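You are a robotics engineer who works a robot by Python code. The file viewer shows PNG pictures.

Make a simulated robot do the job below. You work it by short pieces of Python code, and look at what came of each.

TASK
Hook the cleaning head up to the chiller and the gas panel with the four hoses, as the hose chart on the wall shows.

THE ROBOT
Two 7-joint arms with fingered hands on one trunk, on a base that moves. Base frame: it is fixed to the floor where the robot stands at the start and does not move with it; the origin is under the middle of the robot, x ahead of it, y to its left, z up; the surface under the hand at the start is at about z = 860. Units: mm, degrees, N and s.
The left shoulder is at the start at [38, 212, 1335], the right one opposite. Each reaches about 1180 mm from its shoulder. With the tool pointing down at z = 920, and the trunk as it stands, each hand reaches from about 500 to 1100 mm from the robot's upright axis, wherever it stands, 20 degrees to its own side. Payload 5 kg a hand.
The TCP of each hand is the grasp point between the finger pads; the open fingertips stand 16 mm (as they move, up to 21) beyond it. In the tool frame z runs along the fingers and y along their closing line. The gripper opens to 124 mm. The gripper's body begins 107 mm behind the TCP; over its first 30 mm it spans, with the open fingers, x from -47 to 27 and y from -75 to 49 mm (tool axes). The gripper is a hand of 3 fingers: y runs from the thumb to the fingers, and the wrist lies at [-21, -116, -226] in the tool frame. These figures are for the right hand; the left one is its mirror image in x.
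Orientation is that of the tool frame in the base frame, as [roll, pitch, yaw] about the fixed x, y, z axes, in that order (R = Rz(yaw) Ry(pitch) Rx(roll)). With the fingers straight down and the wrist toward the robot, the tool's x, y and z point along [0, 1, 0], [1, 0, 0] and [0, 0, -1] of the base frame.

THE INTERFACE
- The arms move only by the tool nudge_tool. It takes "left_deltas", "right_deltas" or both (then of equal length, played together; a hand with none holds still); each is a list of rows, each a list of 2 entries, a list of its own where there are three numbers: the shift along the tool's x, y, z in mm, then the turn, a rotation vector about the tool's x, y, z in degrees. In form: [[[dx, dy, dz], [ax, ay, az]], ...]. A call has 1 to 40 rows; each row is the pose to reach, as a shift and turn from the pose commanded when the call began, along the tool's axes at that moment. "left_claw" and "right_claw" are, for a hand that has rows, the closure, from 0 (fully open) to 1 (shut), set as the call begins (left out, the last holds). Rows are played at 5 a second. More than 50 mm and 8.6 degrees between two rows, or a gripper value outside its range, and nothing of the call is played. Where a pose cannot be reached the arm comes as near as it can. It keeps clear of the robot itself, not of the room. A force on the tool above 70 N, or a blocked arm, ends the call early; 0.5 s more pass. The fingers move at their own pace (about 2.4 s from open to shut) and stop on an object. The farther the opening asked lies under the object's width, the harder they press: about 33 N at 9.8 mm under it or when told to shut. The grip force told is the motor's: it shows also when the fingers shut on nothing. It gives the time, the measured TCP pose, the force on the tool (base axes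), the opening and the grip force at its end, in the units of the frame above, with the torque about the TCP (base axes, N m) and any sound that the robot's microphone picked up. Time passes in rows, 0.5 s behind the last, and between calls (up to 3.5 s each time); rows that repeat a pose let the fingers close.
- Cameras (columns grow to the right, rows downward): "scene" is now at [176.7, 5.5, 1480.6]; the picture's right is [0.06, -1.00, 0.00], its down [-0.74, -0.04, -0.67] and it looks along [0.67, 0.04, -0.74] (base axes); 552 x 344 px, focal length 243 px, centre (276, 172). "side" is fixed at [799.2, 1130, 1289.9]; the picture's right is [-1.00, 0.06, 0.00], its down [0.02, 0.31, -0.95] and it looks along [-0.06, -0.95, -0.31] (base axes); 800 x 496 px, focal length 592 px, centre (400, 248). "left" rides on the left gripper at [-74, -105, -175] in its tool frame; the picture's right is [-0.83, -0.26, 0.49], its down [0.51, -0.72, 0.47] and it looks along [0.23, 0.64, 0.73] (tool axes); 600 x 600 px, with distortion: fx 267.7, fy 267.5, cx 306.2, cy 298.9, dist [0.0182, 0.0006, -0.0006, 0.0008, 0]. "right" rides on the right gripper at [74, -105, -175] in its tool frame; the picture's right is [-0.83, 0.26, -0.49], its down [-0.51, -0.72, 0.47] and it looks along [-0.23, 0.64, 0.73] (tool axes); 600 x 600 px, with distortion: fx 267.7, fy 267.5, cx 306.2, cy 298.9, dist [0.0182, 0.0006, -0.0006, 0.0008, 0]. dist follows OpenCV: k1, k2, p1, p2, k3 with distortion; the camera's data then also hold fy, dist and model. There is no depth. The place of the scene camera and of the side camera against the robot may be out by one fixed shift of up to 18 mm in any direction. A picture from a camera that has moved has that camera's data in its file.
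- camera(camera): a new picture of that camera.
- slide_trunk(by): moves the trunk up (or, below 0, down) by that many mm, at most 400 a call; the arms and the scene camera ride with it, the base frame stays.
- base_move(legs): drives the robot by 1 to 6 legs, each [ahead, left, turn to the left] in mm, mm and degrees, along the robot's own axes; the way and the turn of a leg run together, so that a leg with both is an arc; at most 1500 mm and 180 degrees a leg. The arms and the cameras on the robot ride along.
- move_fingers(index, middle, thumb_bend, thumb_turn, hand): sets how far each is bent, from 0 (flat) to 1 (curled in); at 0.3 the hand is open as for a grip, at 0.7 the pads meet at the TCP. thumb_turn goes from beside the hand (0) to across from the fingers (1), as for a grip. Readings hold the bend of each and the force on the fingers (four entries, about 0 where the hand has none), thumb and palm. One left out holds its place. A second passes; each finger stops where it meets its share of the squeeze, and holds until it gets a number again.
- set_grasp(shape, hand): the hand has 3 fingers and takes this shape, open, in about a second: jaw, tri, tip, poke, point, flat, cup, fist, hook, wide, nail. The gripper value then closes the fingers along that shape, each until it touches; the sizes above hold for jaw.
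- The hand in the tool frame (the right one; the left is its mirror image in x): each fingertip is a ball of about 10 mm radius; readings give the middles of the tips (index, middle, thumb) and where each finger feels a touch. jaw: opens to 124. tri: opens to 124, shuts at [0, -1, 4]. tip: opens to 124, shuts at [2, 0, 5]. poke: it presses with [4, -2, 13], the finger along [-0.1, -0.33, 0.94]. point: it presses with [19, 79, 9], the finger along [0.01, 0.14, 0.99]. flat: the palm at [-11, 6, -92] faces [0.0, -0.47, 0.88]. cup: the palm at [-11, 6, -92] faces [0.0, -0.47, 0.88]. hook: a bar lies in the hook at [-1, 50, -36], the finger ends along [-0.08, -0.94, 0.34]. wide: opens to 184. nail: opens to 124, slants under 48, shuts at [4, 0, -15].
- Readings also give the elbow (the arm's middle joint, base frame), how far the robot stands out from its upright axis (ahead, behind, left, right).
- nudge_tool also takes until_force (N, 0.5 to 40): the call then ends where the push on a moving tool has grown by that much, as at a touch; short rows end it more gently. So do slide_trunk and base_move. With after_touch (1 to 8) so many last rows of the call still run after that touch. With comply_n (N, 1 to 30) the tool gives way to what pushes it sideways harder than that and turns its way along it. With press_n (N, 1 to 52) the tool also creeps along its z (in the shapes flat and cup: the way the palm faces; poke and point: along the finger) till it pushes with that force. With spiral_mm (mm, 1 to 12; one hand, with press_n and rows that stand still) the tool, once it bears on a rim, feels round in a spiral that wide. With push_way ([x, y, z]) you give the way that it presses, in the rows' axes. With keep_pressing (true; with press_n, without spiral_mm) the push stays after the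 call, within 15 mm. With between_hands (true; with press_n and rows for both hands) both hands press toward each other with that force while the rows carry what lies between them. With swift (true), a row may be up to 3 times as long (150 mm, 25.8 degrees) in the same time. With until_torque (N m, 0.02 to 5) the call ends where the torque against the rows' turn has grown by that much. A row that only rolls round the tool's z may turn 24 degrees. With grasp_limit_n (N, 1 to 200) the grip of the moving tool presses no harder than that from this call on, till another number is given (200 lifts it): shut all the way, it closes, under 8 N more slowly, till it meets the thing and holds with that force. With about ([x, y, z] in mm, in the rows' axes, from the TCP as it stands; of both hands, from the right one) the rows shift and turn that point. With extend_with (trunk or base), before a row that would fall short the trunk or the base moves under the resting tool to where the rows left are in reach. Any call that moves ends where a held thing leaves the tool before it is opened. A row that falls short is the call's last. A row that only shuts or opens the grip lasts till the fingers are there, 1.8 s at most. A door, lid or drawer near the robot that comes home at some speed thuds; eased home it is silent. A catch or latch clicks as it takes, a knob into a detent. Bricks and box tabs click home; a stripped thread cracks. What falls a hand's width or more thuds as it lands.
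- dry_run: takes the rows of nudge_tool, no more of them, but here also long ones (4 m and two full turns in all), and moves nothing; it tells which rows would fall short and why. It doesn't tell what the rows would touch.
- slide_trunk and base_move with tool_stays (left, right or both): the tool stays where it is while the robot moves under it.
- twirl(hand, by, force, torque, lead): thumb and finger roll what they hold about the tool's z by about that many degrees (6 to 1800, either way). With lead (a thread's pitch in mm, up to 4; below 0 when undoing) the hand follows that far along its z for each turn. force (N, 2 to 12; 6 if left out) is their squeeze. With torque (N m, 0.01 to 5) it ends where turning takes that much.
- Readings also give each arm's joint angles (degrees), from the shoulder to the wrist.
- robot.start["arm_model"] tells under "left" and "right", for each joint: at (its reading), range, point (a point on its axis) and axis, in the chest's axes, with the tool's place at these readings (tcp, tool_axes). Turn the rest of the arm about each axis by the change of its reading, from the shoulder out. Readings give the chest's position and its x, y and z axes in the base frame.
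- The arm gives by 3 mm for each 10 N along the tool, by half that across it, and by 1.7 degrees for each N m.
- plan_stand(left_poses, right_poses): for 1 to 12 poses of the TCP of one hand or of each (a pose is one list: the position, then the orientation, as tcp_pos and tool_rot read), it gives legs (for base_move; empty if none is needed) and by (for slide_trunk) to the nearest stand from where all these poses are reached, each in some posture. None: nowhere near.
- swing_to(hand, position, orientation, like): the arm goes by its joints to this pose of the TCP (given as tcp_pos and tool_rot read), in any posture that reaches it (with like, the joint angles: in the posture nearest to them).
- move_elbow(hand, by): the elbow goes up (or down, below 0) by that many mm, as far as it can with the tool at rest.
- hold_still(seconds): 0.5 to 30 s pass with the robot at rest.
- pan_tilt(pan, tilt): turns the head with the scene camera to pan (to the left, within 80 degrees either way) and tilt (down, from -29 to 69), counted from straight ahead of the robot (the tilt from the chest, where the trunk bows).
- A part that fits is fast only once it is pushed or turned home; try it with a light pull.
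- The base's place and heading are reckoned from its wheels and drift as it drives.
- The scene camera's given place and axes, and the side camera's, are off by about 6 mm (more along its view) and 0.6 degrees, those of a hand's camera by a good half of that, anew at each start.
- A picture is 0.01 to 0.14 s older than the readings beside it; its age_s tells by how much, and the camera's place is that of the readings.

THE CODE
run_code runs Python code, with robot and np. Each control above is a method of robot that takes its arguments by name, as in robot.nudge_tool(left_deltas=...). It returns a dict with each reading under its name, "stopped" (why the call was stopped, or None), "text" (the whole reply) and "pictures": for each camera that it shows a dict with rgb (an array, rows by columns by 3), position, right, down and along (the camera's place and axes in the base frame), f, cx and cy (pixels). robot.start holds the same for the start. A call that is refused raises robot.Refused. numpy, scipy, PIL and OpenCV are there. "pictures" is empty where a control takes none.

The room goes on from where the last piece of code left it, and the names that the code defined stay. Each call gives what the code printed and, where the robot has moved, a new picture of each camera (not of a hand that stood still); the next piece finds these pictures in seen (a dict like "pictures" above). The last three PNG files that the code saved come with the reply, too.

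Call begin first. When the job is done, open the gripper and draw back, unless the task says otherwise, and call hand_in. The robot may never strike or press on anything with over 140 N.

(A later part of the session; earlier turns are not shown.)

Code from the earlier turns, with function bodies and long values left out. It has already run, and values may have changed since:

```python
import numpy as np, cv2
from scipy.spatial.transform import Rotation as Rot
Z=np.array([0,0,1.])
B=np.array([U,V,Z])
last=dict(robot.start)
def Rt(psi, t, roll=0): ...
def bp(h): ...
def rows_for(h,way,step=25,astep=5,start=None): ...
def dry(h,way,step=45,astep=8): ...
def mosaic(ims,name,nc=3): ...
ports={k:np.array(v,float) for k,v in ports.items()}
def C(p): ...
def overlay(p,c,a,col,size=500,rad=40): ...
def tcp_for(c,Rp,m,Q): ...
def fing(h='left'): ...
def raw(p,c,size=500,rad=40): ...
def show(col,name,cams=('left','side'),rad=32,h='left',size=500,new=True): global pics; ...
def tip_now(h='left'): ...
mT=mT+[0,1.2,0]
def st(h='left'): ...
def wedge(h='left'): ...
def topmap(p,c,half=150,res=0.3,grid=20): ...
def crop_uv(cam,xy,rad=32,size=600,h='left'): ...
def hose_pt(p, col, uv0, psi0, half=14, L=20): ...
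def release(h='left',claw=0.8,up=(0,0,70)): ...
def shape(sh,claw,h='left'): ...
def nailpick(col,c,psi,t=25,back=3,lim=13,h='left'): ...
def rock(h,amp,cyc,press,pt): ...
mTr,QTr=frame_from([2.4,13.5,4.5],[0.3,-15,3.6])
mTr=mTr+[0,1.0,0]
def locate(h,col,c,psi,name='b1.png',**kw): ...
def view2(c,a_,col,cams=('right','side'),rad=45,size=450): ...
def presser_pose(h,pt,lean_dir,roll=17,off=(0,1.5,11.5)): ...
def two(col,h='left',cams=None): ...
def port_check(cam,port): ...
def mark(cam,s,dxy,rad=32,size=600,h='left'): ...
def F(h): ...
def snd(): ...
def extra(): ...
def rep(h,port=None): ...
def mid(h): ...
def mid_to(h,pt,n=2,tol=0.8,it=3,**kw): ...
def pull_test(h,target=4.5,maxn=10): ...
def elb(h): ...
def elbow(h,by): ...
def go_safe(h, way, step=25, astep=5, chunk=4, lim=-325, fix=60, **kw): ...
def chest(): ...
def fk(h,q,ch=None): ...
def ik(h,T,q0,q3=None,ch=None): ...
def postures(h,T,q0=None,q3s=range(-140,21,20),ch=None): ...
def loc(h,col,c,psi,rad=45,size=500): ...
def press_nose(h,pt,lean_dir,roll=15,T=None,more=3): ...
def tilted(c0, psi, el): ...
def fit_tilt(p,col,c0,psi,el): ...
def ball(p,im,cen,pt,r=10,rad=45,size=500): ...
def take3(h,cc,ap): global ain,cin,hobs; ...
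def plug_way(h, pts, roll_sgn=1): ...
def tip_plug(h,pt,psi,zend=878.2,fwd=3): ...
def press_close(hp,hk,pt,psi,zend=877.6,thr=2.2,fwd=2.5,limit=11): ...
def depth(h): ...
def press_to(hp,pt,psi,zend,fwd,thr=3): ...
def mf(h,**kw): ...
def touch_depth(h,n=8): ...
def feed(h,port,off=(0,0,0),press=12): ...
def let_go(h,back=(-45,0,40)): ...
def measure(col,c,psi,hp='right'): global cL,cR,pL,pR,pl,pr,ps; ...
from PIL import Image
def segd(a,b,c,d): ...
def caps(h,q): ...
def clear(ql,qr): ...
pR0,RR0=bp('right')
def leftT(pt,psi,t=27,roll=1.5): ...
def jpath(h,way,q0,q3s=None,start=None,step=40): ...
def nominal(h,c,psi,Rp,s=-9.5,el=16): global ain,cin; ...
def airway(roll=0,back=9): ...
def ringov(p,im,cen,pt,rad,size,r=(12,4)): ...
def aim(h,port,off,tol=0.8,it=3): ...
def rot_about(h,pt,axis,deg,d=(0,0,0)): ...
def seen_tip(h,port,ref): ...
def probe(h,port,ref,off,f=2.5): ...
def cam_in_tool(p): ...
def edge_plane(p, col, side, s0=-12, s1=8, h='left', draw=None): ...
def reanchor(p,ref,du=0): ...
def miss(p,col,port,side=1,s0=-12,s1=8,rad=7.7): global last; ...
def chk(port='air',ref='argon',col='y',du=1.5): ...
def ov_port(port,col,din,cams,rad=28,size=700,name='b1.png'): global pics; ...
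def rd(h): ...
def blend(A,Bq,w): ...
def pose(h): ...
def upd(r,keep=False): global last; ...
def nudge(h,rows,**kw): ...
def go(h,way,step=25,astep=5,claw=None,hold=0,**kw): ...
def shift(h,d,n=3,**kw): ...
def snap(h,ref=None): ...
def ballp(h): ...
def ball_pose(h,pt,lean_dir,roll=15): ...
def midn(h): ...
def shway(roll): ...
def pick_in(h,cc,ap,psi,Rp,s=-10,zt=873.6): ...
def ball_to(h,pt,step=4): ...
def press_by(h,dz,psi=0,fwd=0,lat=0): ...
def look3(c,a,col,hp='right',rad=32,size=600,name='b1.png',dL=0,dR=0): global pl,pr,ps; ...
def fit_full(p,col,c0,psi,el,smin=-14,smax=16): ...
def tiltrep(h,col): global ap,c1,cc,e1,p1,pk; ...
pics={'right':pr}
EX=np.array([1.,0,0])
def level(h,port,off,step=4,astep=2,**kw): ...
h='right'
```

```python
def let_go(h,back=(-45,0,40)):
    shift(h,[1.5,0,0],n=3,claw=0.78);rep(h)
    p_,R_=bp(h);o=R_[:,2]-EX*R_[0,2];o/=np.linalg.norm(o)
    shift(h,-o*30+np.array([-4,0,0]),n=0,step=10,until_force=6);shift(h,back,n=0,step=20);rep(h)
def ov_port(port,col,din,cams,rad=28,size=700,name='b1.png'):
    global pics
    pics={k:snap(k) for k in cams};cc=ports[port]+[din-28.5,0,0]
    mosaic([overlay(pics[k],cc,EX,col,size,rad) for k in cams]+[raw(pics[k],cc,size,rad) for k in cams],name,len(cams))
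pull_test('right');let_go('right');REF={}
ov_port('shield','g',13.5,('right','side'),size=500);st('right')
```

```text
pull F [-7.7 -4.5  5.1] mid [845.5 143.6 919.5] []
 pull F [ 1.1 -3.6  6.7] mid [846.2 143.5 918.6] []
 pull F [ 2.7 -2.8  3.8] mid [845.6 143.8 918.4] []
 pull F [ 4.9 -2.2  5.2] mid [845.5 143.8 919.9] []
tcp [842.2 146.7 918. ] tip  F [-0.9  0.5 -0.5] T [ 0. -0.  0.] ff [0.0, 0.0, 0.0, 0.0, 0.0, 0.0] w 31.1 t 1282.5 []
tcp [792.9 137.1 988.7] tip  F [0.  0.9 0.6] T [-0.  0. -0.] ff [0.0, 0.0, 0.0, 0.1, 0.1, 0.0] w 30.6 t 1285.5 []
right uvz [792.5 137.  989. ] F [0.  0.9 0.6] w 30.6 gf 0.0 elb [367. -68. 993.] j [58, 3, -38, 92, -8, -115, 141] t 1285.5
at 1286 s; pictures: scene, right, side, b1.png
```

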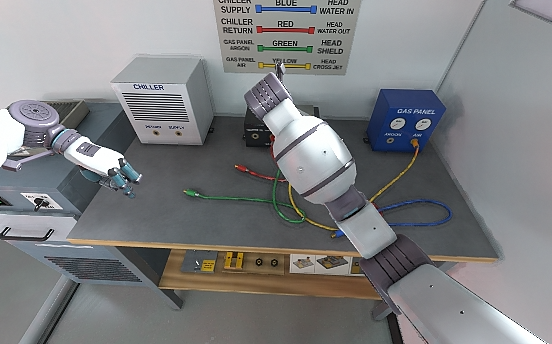

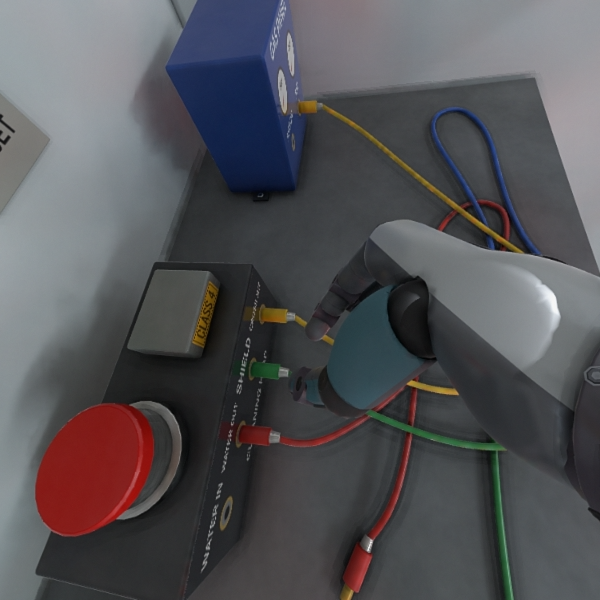

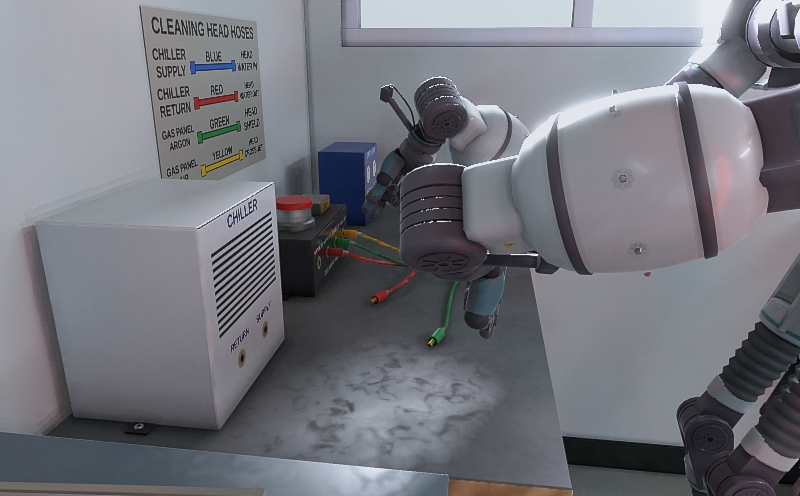

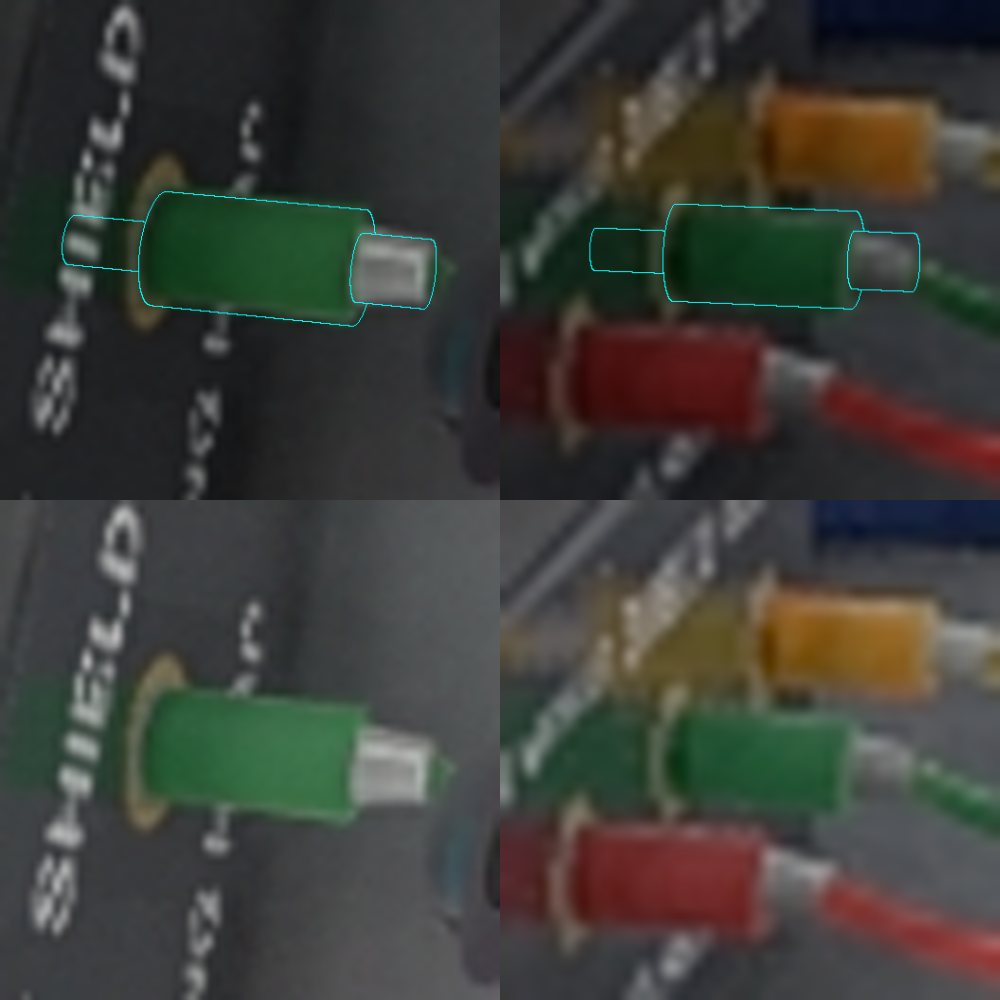

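```python
print(pR0,RR0.round(2).tolist())
print(bp('right')[1].round(2).tolist(),bp('left'),last['left_joint angles'])
```

```text
[533.4  66.5 907.7] [[-0.99, 0.14, 0.04], [0.15, 0.96, 0.25], [-0.01, 0.26, -0.97]]
[[0.8, -0.11, 0.59], [-0.29, -0.94, 0.21], [0.53, -0.33, -0.78]] (array([562.1, 577.8, 947.7]), array([[ 1. , -0.1, -0. ],
       [-0.1, -1. , -0.3],
       [-0. ,  0.3, -1. ]])) [82.7, 73.8, -83.6, 87.1, 138.0, -74.6, -99.2]
at 1286 s; pictures: none, as the robot has not moved
```

```python
def Rz(d): return Rot.from_rotvec(Z*np.radians(d)).as_matrix()
Rstd=np.array([[0,1,0],[1,0,0],[0,0,-1.]]).T
p_,R_=bp('right')
Rv=Rz(-10)@Rot.from_rotvec(np.array([0,1.,0])*np.radians(15)).as_matrix()@Rstd
way=[(p_+[-40,-40,30],R_),(np.array([600,-130,1060.]),Rv)]
out=jpath('right',way,last['right_joint angles'])
for q,e,T in out[::2]+out[-1:]: print(q.round().astype(int).tolist(),round(e,1),fk('right',q)[2][3].round(),fk('right',q)[2][5].round())
```

```text
[50, -6, -25, 97, -27, -114, 124] 0.0 [318.   5. 954.] [ 635.  185. 1207.]
[46, -8, -18, 106, -31, -114, 107] 0.0 [290.  17. 937.] [ 602.  137. 1228.]
[44, -6, -14, 112, -27, -114, 88] 0.0 [280.  -3. 927.] [ 582.   82. 1240.]
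[43, -7, -7, 116, -24, -114, 66] 0.0 [273.  -2. 923.] [ 567.   29. 1254.]
[43, -11, 2, 119, -25, -114, 41] 0.0 [275.  30. 930.] [ 557.  -21. 1269.]
[47, -18, 13, 120, -29, -114, 13] 0.0 [290.  80. 955.] [ 550.  -67. 1283.]
[50, -22, 21, 121, -33, -114, -12] 9.8 [308. 104. 979.] [ 545. -105. 1290.]
[52, -22, 26, 121, -34, -114, -32] 30.5 [320. 101. 987.] [ 543. -134. 1290.]
[52, -22, 26, 121, -34, -114, -32] 30.5 [320. 101. 987.] [ 543. -134. 1290.]
at 1286 s; pictures: none, as the robot has not moved
```

```python
def Ry(d): return Rot.from_rotvec(np.array([0,1.,0])*np.radians(d)).as_matrix()
Rv=Rz(-10)@Ry(-20)@Rstd
print(Rv[:,2])
way=[(p_+[-50,-50,10],R_),(np.array([640,-160,1010.]),Rv)]
out=jpath('right',way,last['right_joint angles'])
for q,e,T in out[::2]+out[-1:]: print(q.round().astype(int).tolist(),round(e,1),fk('right',q)[2][3].round(),fk('right',q)[2][5].round())
print(dry('right',way))
```

```text
[ 0.3 -0.1 -0.9]
[49, -5, -26, 98, -25, -114, 126] 0.0 [314.  -8. 949.] [ 630.  180. 1197.]
[44, -3, -23, 106, -28, -113, 113] 0.0 [281. -25. 925.] [ 591.  136. 1198.]
[43, 5, -25, 112, -24, -111, 102] 0.0 [270. -91. 918.] [ 564.   96. 1192.]
[41, 14, -26, 118, -18, -107, 91] 0.0 [ 254. -160.  920.] [ 537.   51. 1187.]
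[39, 22, -26, 122, -11, -102, 81] 0.0 [ 233. -229.  931.] [ 513.    4. 1183.]
[37, 31, -25, 126, -4, -95, 71] 0.0 [ 206. -299.  954.] [ 490.  -45. 1181.]
[34, 41, -23, 128, 4, -86, 62] 0.0 [ 174. -366.  991.] [ 470.  -97. 1180.]
[31, 52, -21, 130, 13, -76, 53] 0.0 [ 139. -429. 1043.] [ 453. -149. 1182.]
[31, 52, -21, 130, 13, -76, 53] 0.0 [ 139. -429. 1043.] [ 453. -149. 1182.]
every row is in reach
right fingertips at the last pose, as now bent (base frame): [[621.0, -289.0, 1011.0], [571.0, -286.0, 1060.0], [577.0, -274.0, 996.0]]
at 1286 s; pictures: scene, side
```

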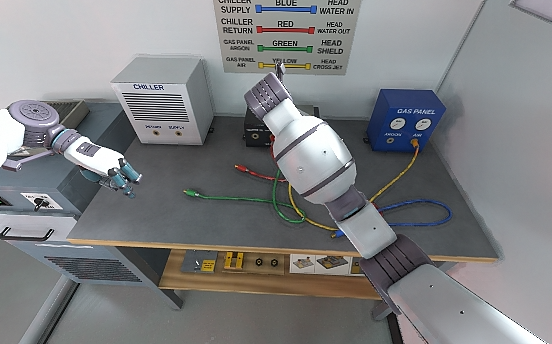

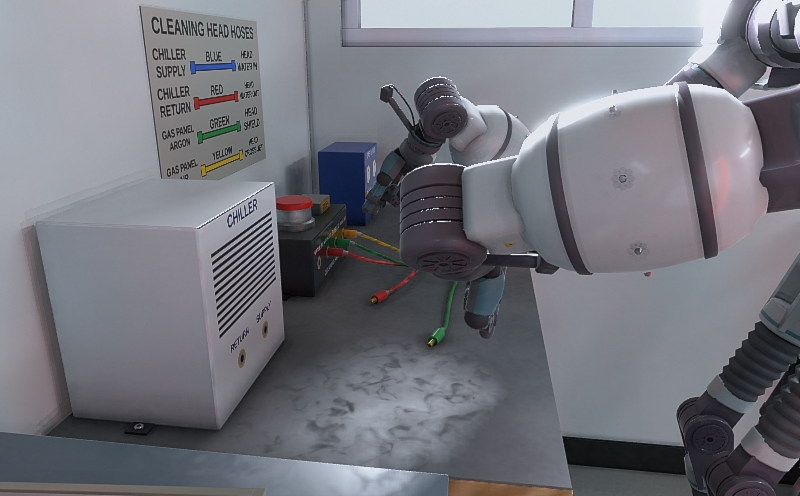

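```python
way=[(p_+[-50,-50,10],R_),(np.array([660,-130,1010.]),Rv)]
go_safe('right',way,step=30,astep=6,chunk=5,lim=-270,fix=-50)
ps=snap('scene');pr=snap('right')
Image.fromarray(topmap(ps,np.array([650,120,863.]),half=480,res=0.8,grid=50)).save('b1.png')
```

```text
elbow [ 235.3 -327.1  989.1]
right uvz [ 685.   -65.9 1006.8] F [ 0.4 -0.4  0.2] w 30.7 gf 0.1 elb [ 216. -263.  940.] j [37, 26, -24, 124, -7, -94, 67] t 1290.6
STOPPED stopped in row 5 (right hand): the arm was blocked (forearm on something outside); the commanded pose is now t
right uvz [ 667.1 -108.1 1009. ] F [ 0.6  0.6 -0.4] w 30.7 gf 0.1 elb [ 180. -349.  981.] j [35, 38, -22, 127, 4, -84, 53] t 1292.0
at 1292 s; pictures: scene, right, side, b1.png
```

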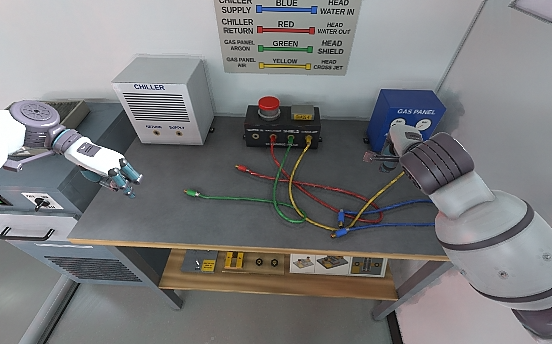

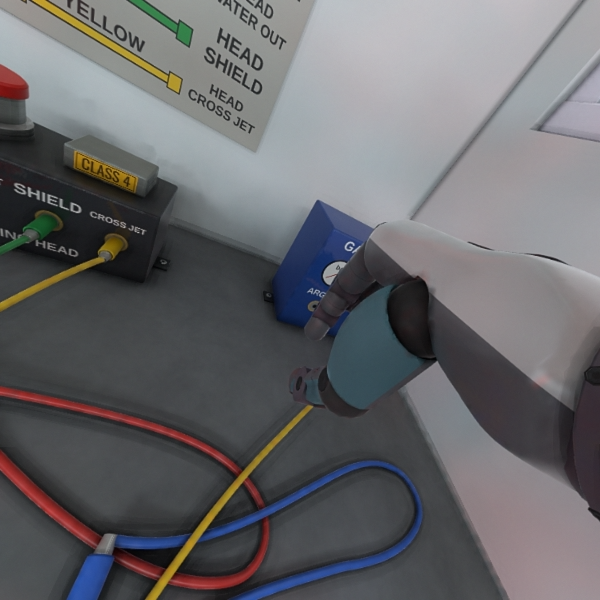

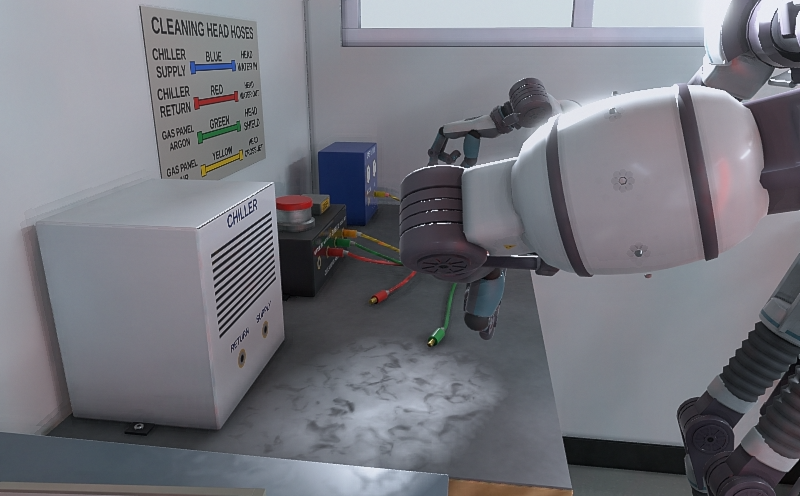

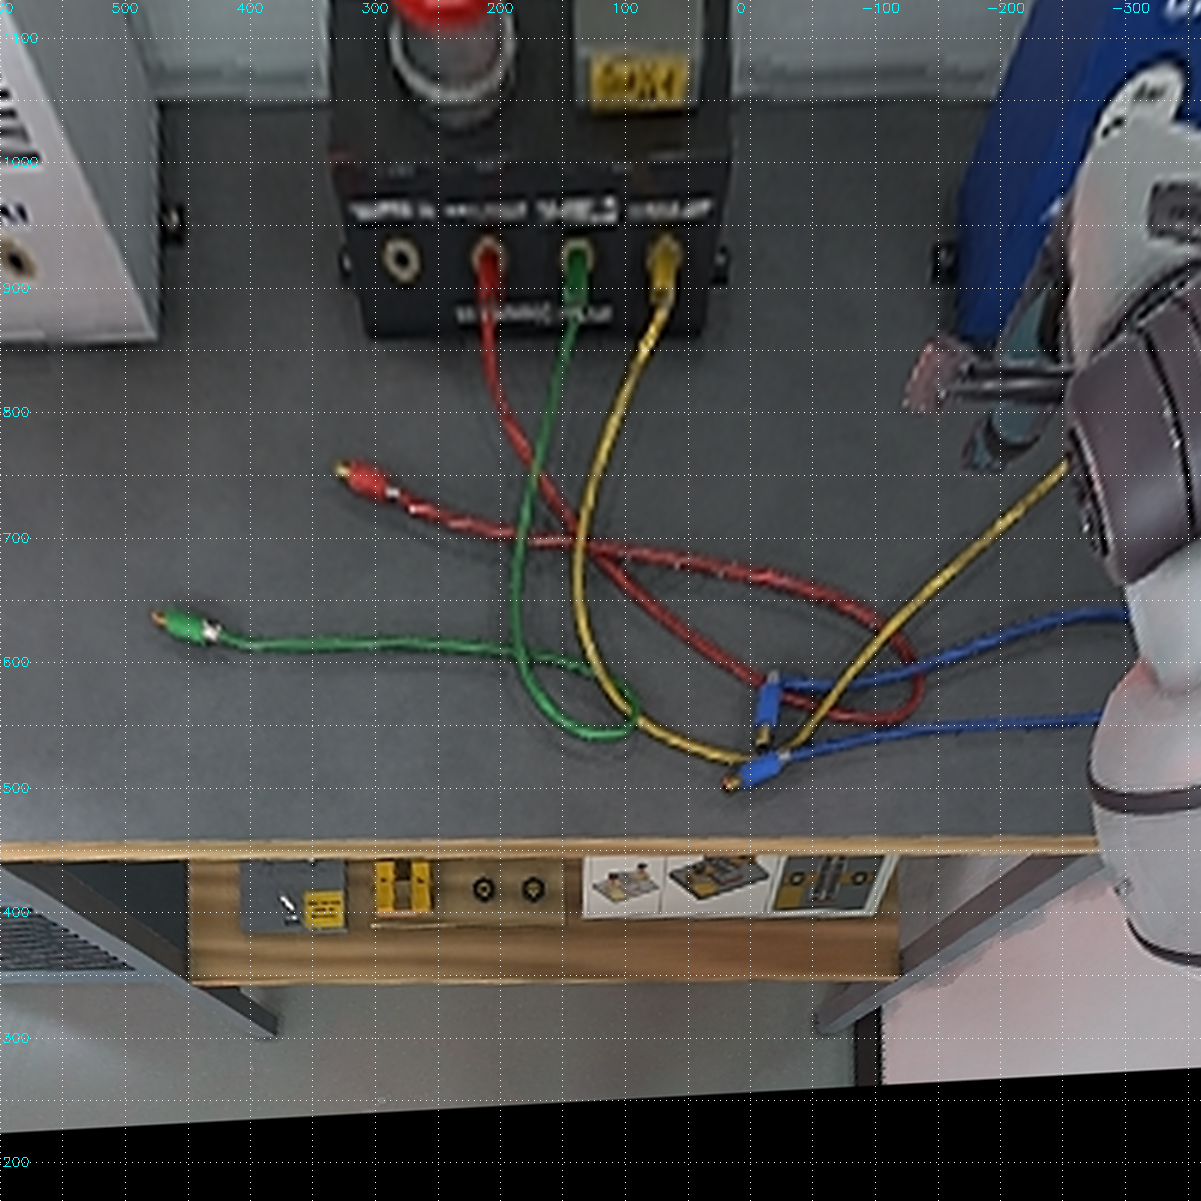

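```python
print(last['text'][:1500] if 'blocked' in last['text'] else last.get('stopped'))
postures('right',bp('right'),q3s=range(-40,21,10))
```

```text
None
[46, 52, -40, 127, 9, -82, 70] err 0.0 elb [ 208. -424. 1076.] wr [ 480.  -90. 1180.]
[39, 45, -30, 127, 7, -83, 62] err 0.0 elb [ 193. -389. 1024.] wr [ 480.  -90. 1180.]
[33, 36, -20, 127, 4, -84, 50] err 0.0 elb [ 177. -332.  966.] wr [ 480.  -90. 1180.]
[29, 23, -10, 127, -1, -84, 36] err 0.0 elb [ 163. -241.  910.] wr [ 480.  -90. 1180.]
[28, 7, 0, 127, -6, -83, 18] err 0.0 elb [ 160. -116.  875.] wr [ 480.  -90. 1180.]
[29, -10, 10, 127, -11, -80, 0] err 0.0 elb [170.  16. 881.] wr [ 480.  -90. 1180.]
[33, -22, 18, 127, -14, -78, -13] err 0.0 elb [187. 107. 913.] wr [ 480.  -90. 1180.]
at 1292 s; pictures: none, as the robot has not moved
```

```python
elbow('right',-75)
def go_safe(h,way,step=25,astep=5,chunk=3,lim=-240,fix=-50,**kw):
    # move in short chunks, keep the right elbow well off the side wall
    p0,R0=bp(h);rows=rows_for(h,way,step,astep)
    Ts=[(p0+R0@np.array(d),R0@Rot.from_rotvec(np.radians(a)).as_matrix()) for d,a in rows]
    idx=list(range(chunk-1,len(Ts)-1,chunk))+[len(Ts)-1]
    for i in idx:
        if h=='right':
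            for k in range(3):
                q=jpath(h,[Ts[i]],last[h+'_joint angles'])[-1][0];e=fk(h,q)[2][3]
                if e[1]>lim-40: break
                print('elbow would be',e.round());elbow(h,fix)
            if e[1]<-310: print('NOT MOVING, elbow',e);break
        r=go(h,[Ts[i]],step=step*1.2,astep=min(8,astep*1.2),**kw)
        if r['stopped']: break
    st(h)
ps=snap('scene');pr=snap('right');pl=snap('left')
Image.fromarray(topmap(pl,np.array([620,120,863.]),half=300,res=0.5,grid=50)).save('b1.png')
Image.fromarray(pl['rgb']).save('b2.png')
```

```text
right uvz [ 666.8 -108.7 1008.6] F [-0.2 -0.1 -0.2] w 30.7 gf 0.2 elb [ 163. -229.  903.] j [29, 21, -9, 127, -2, -84, 34] t 1293.3
at 1293 s; pictures: scene, side, b1.png, b2.png
```

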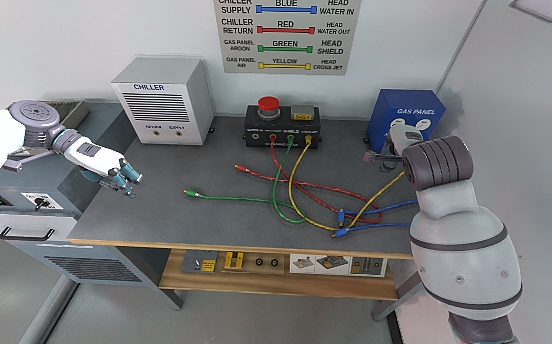

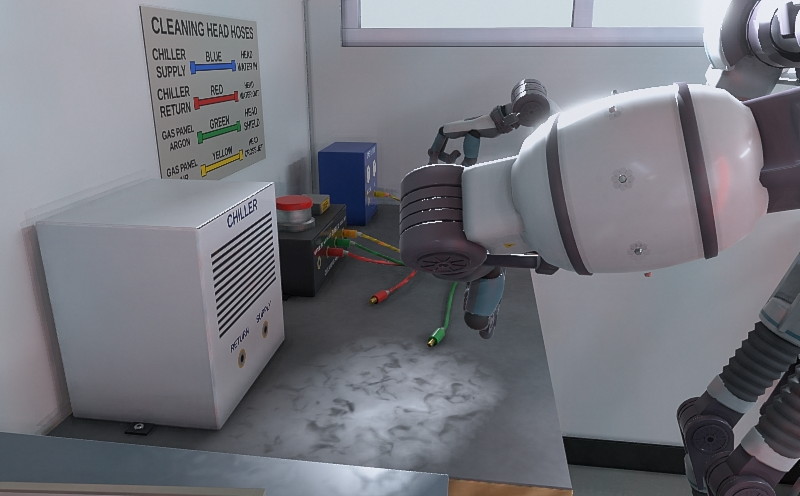

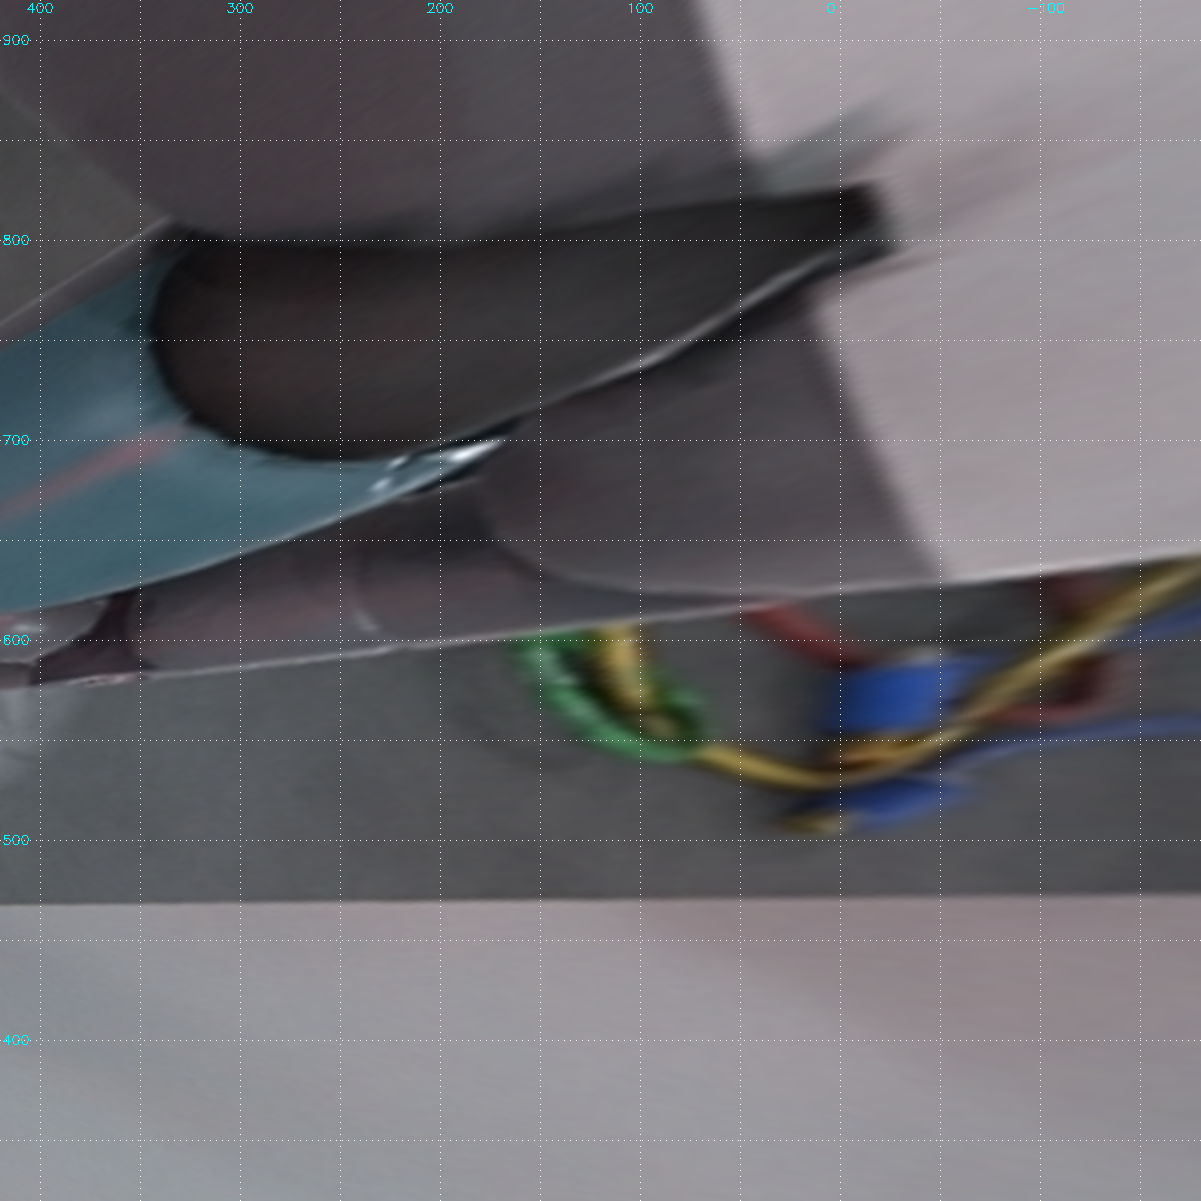

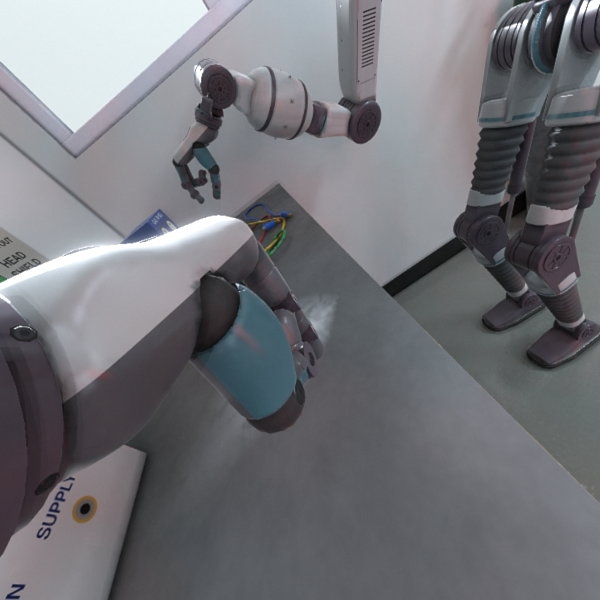

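```python
def showpath(h,way,q0=None,start=None,every=2):
    out=jpath(h,way,last[h+'_joint angles'] if q0 is None else q0,start=start)
    for q,e,T in out[::every]+out[-1:]:
        pts=fk(h,q)[2];print(q.round().astype(int).tolist(),round(e,1),'tcp',T[0].round(),'elb',pts[3].round(),'wr',pts[5].round())
    return out
def rT(pt,psi,t=27,roll=-1): return tcp_for(pt,Rt(psi,t,roll),mTr,QTr)
way=[rT([530,-8,950],110),rT([513,-8,873],112),rT([500,100,873],95),rT([510,400,873],80),rT([530,620,873],70)]
out=showpath('right',way)
print(mTr,mT)
```

```text
[27, 22, -7, 129, 8, -85, 32] 0.0 tcp [644. -92. 999.] elb [ 148. -238.  903.] wr [ 466. -105. 1181.]
[24, 23, -3, 130, 26, -85, 27] 0.0 tcp [599. -60. 981.] elb [ 122. -252.  902.] wr [ 450. -133. 1174.]
[21, 24, -1, 129, 43, -85, 21] 0.0 tcp [553. -27. 962.] elb [ 100. -259.  901.] wr [ 447. -153. 1156.]
[16, 24, 0, 126, 50, -82, 14] 0.0 tcp [522. -11. 914.] elb [  64. -256.  896.] wr [ 443. -161. 1104.]
[12, 19, -3, 127, 40, -78, 16] 0.0 tcp [509.  25. 876.] elb [  28. -216.  879.] wr [ 418. -118. 1066.]
[9, 9, -11, 132, 20, -78, 27] 0.0 tcp [500.  97. 876.] elb [   5. -130.  859.] wr [ 383.  -26. 1066.]
[10, 1, -19, 130, 6, -78, 32] 0.0 tcp [502. 172. 876.] elb [  6. -63. 854.] wr [ 377.   57. 1066.]
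[10, -6, -26, 126, -7, -77, 36] 0.0 tcp [504. 247. 876.] elb [  5.   2. 859.] wr [ 372.  141. 1066.]
[9, -13, -32, 121, -19, -75, 42] 0.0 tcp [507. 322. 876.] elb [  4.  62. 871.] wr [ 368.  225. 1066.]
[10, -19, -37, 113, -30, -73, 49] 0.0 tcp [509. 397. 876.] elb [  6. 117. 889.] wr [ 364.  309. 1066.]
[14, -22, -44, 104, -36, -74, 61] 0.0 tcp [515. 471. 876.] elb [ 42. 139. 898.] wr [ 366.  391. 1066.]
[25, -22, -53, 93, -36, -80, 78] 0.0 tcp [522. 544. 876.] elb [118. 142. 909.] wr [ 368.  473. 1066.]
[44, -22, -67, 79, -23, -88, 101] 0.0 tcp [528. 617. 876.] elb [241. 146. 956.] wr [ 370.  556. 1066.]
[44, -22, -67, 79, -23, -88, 101] 0.0 tcp [528. 617. 876.] elb [241. 146. 956.] wr [ 370.  556. 1066.]
[1.3 0.2 4. ] [-1.3 -0.1  3.7]
at 1293 s; pictures: none, as the robot has not moved
```

```python
print([l for l in robot.start['text'].split('\n') if 'pan' in l or 'tilt' in l or 'stand' in l][:6])
print({k:v for k,v in last.items() if 'pan' in k or 'head' in k or 'stand' in k or 'base' in k or 'chest' in k or 'out' in k})
r=robot.pan_tilt(pan=55,tilt=45);upd({k:v for k,v in r.items() if k!='pictures'});p1=snap('scene')
Image.fromarray(cv2.resize(p1['rgb'],None,fx=2.2,fy=2.2,interpolation=cv2.INTER_CUBIC)).save('b1.png')
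print(r['text'][:1500])
```

```text
['stands out: [821.0, 260.0, 684.0, 494.0]', 'head pan, tilt: [3.3, 47.6]']
{'robot x, y, heading': [18.9, 149.4, -11.6], 'stands out': [721.0, 260.0, 755.0, 457.0], 'chest position': [40.6, 143.8, 1339.1], 'chest axes': [[0.9399, -0.1891, -0.2844], [0.1971, 0.9804, -0.0006], [0.2789, -0.0554, 0.9587]], 'head pan, tilt': [3.3, 47.6], "left joints allow a turn about the tool's z of": [100.0, -70.0], "right joints allow a turn about the tool's z of": [100.0, -260.0], 'right hand out of reach, approached as far as the arm can': 'row 1', 'left hand out of reach, approached as far as the arm can': 'row 4 (row 4: joint 2 at its end (1 is at the shoulder); short by 3.0 mm and 0.0 degrees)'}
clock: 1294.9
left_tcp_pos: [664.5, 456.1, 948.3]
left_tool_rot: [165.4, 0.3, -18.4]
left_contact_force: [0.4, 0.0, 0.8]
left_wrist_torque: [-0.02, 0.02, 0.02]
left_width: 0.0
left_gripper_force: 0.1
left_shape: poke
left_bend: [0.71, 0.93, 1.0, 1.0]
left_finger forces: [0.1, 0.1, 0.1, 0.1, 0.1, 0.1]
left_fingertips: [[-3.9, 1.5, 4.1], [13.0, -3.8, -56.7], [-8.3, -4.1, -49.7]]
left_joint angles: [82.6, 73.7, -83.7, 86.9, 138.0, -74.6, -99.3]
left_elbow: [342.5, 755.8, 1268.1]
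right_tcp_pos: [632.1, -236.4, 1008.5]
right_tool_rot: [160.5, -4.7, 62.1]
right_contact_force: [0.7, 0.5, -0.8]
right_wrist_torque: [-0.03, 0.01, -0.01]
right_width: 30.7
right_gripper_force: 0.1
right_shape: tip
right_bend: [0.6, 0.93, 0.6, 1.0]
right_finger forces: [0.0, 0.0, 0.0, 0.0, 0.0, 0.1]
right_fingertips: [[2.0, 24.0, 4.5], [-13.4, -4.3, -56.6], [0.2, -24.3, 3.6]]
right_joint angles: [29.1, 21.0, -8.9, 127.0, -1.7, -84.5, 34.0]
right_elbow: [118.7, -258.3, 904.7]
trunk travel left (down, up): [-518.0, 45.0]
robot x, y, heading: [18.9, 149.4, -11.6]
stands out: [720.0, 260.0, 755.0, 458.0]
chest position: [40.4, 143.0, 1339.7]
chest axes: [[0.9399, -0.189, -0.2844], [0.1971, 0.9804, 0.0], [0.2789, -0.0561, 0.9587]]
head pan, tilt: [55.0, 44.9]
stops so far: 2
at 1295 s; pictures: scene, side, b1.png
```

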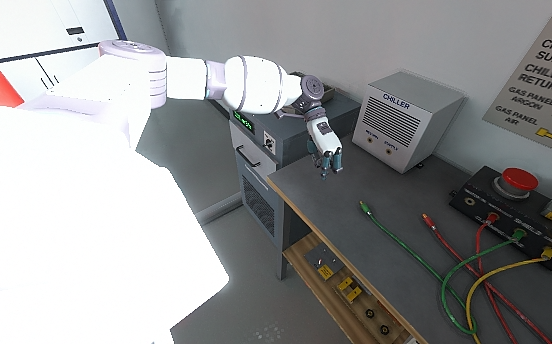

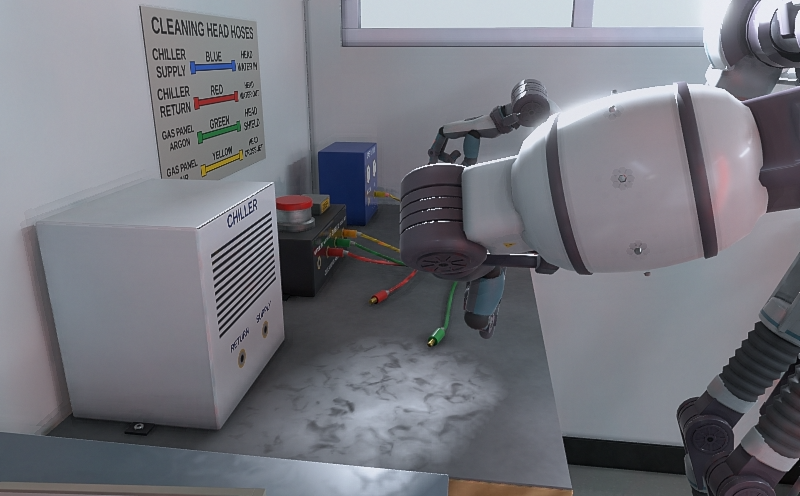

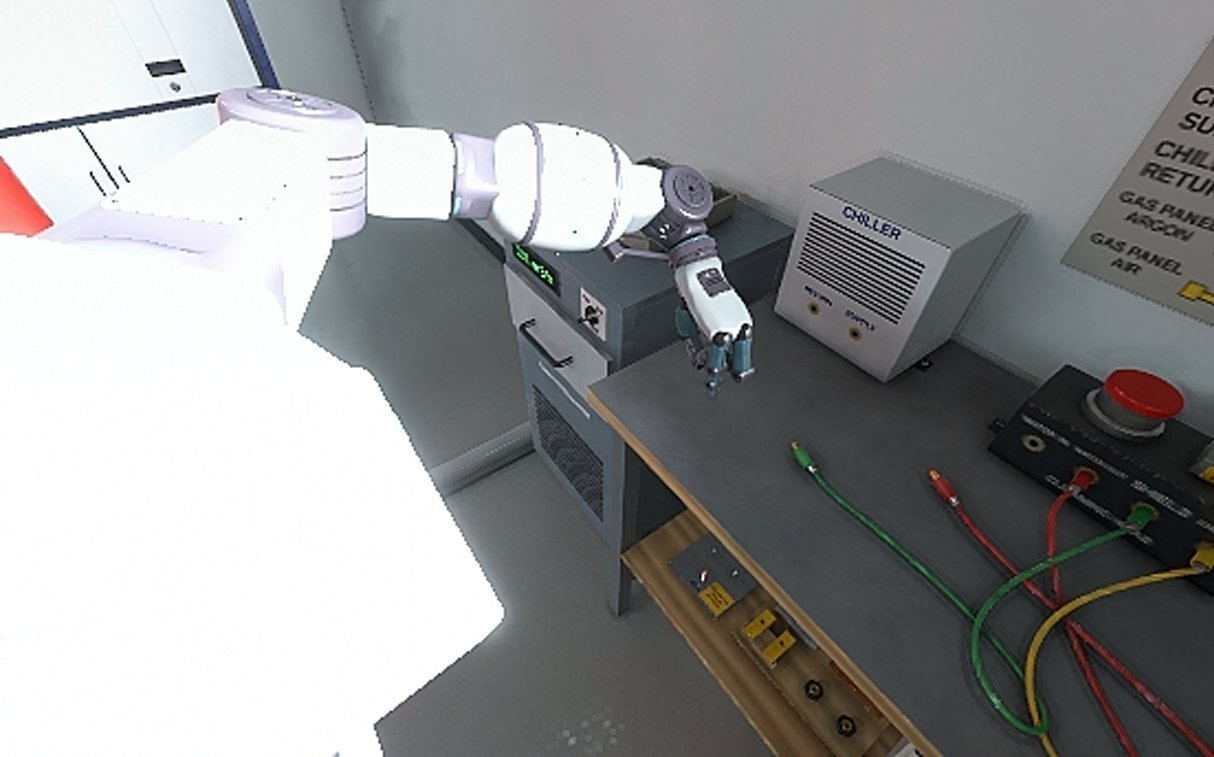

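```python
def rayb(p,uv):
    p=C(p);d=np.array(p['along'])+np.array(p['right'])*(uv[0]-p['cx'])/p['f']+np.array(p['down'])*(uv[1]-p['cy'])/p['f'];return B@np.array(p['position']),B@d
def onz(p,uv,z): o,d=rayb(p,uv);return o+d*(z-o[2])/d[2]
def onv(p,uv,v): o,d=rayb(p,uv);return o+d*(v-o[1])/d[1]
k=2.2
print('bench corner',onz(p1,(588/k,387/k),860))
print('duct',onz(p1,(440/k,495/k),0),onz(p1,(530/k,452/k),0))
print('machine foot',onz(p1,(535/k,455/k),0),onz(p1,(608/k,540/k),0))
for v in (800,850,900): print('machine top corner',onv(p1,(622/k,312/k),v),onv(p1,(795/k,232/k),v))
pS=snap('side')
for z in (900,950,1000): print('side: machine edge',onz(pS,(447,474),z),onz(pS,(0,433),z))
print('side bench end',onz(pS,(570,488),860))
r=robot.pan_tilt(pan=3.3,tilt=47.6);upd({k:v for k,v in r.items() if k!='pictures'})
```

```text
bench corner [454.9 741.9 860. ]
duct [ 241.3 1320.7    0. ] [ 563.6 1304.7   -0. ]
machine foot [ 571.3 1283.6    0. ] [593.1 879.7   0. ]
machine top corner [564.5 800.  927.3] [993.3 800.  936.4]
machine top corner [602.4 850.  878.6] [1068.7  850.   888.5]
machine top corner [640.3 900.  829.9] [1144.2  900.   840.6]
side: machine edge [591.5 802.9 900. ] [1064.   805.9  900. ]
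side: machine edge [588.2 864.7 950. ] [998.5 867.3 950. ]
side: machine edge [ 584.8  926.5 1000. ] [ 933.   928.7 1000. ]
side bench end [469.  756.8 860. ]
at 1296 s; pictures: scene, side
```

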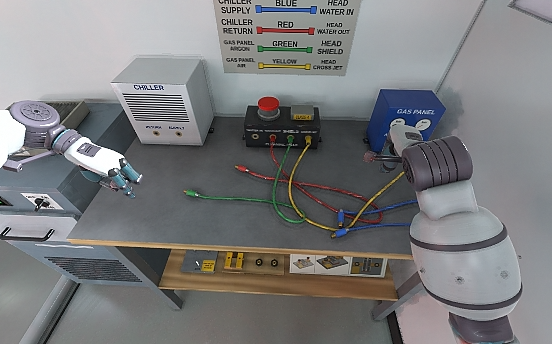

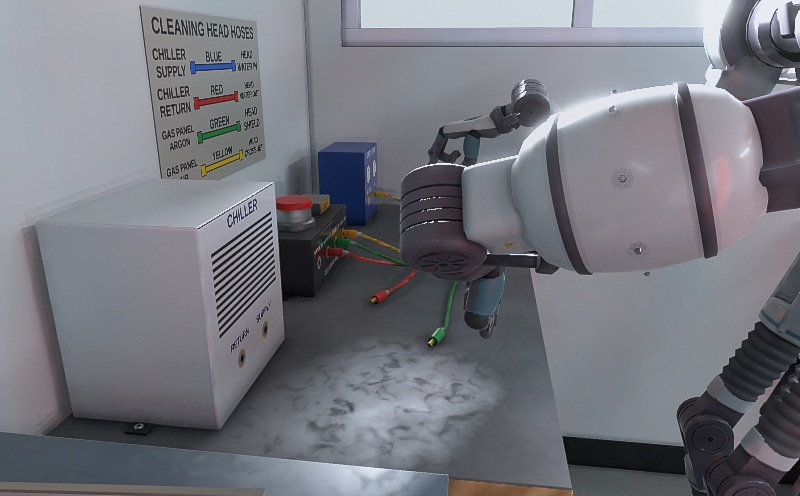

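```python
pL_,RL_=bp('left');go('left',[(pL_+[-20,-40,110],RL_)],step=30);st('left')
go_safe('right',[rT([525,-8,925],112)],step=30,astep=6,claw=0.84)
c,psi,im=loc('right','b',[513,-8],115,rad=60,size=700)
pr=snap('right')
mosaic([im,cv2.resize(topmap(pr,np.array([520,0,865.]),half=80,res=0.23,grid=10),(700,700))],'b1.png',2)
```

```text
left uvz [ 540.8  536.5 1056.1] F [ 0.  -0.1 -0.4] w 0.0 gf 0.1 elb [ 159.  823. 1297.] j [87, 78, -78, 99, 137, -76, -86] t 1297.9
right uvz [525.9  -9.7 928.4] F [-0.   0.6  0.3] w 19.3 gf 0.1 elb [  78. -268.  903.] j [18, 26, -2, 126, 52, -82, 15] t 1301.3
right sees [515.9   2.4 868. ] 102.2 0.37
at 1301 s; pictures: scene, right, left, side, b1.png
```

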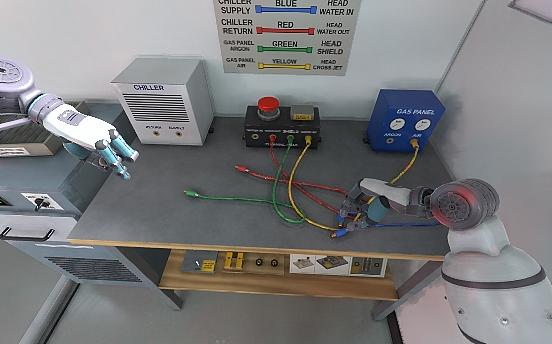

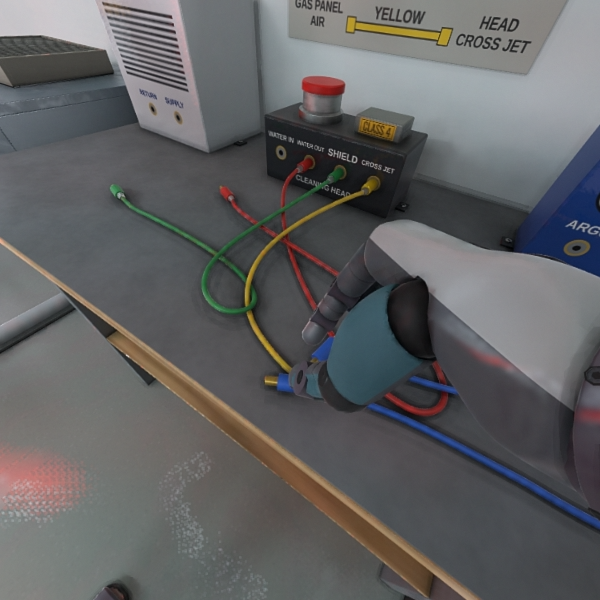

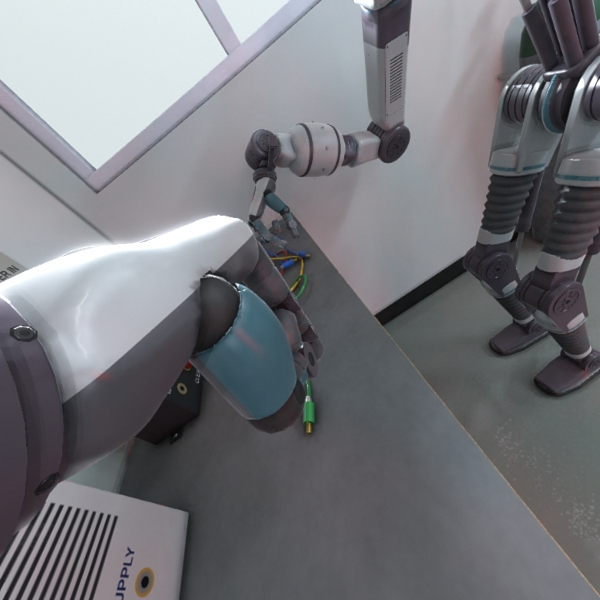

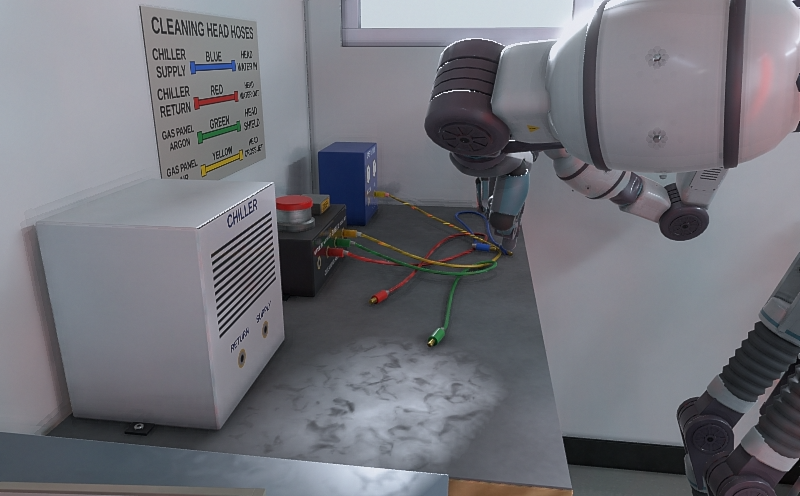

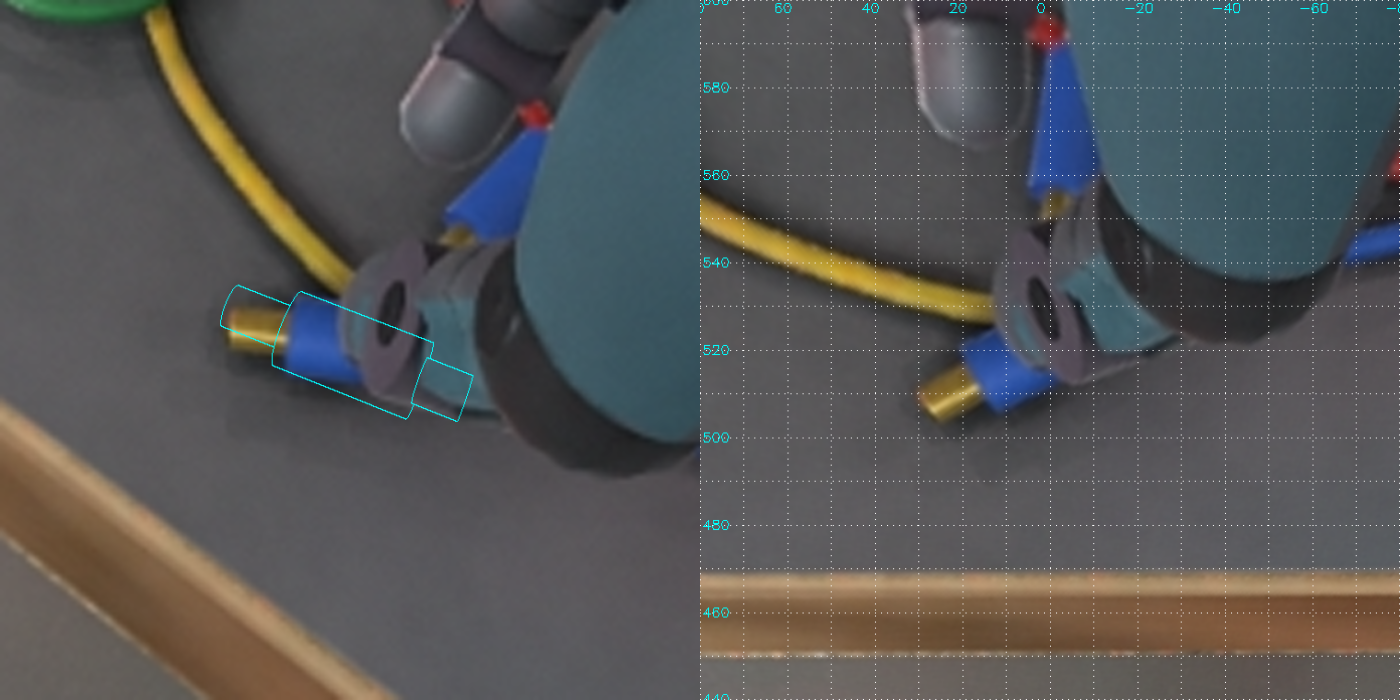

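```python
shift('right',[55,5,5],n=0,step=15);st('right')
pr=snap('right');pl=snap('left')
mosaic([raw(pr,np.array([535,-10,866.]),700,60),cv2.resize(topmap(pr,np.array([530,-10,866.]),half=80,res=0.23,grid=10),(700,700))],'b1.png',2)
```

```text
right uvz [580.5  -5.2 932. ] F [ 0.5 -0.1  0.5] w 19.3 gf 0.0 elb [ 134. -259.  909.] j [25, 25, -4, 119, 52, -82, 15] t 1302.5
at 1303 s; pictures: scene, right, side, b1.png
```

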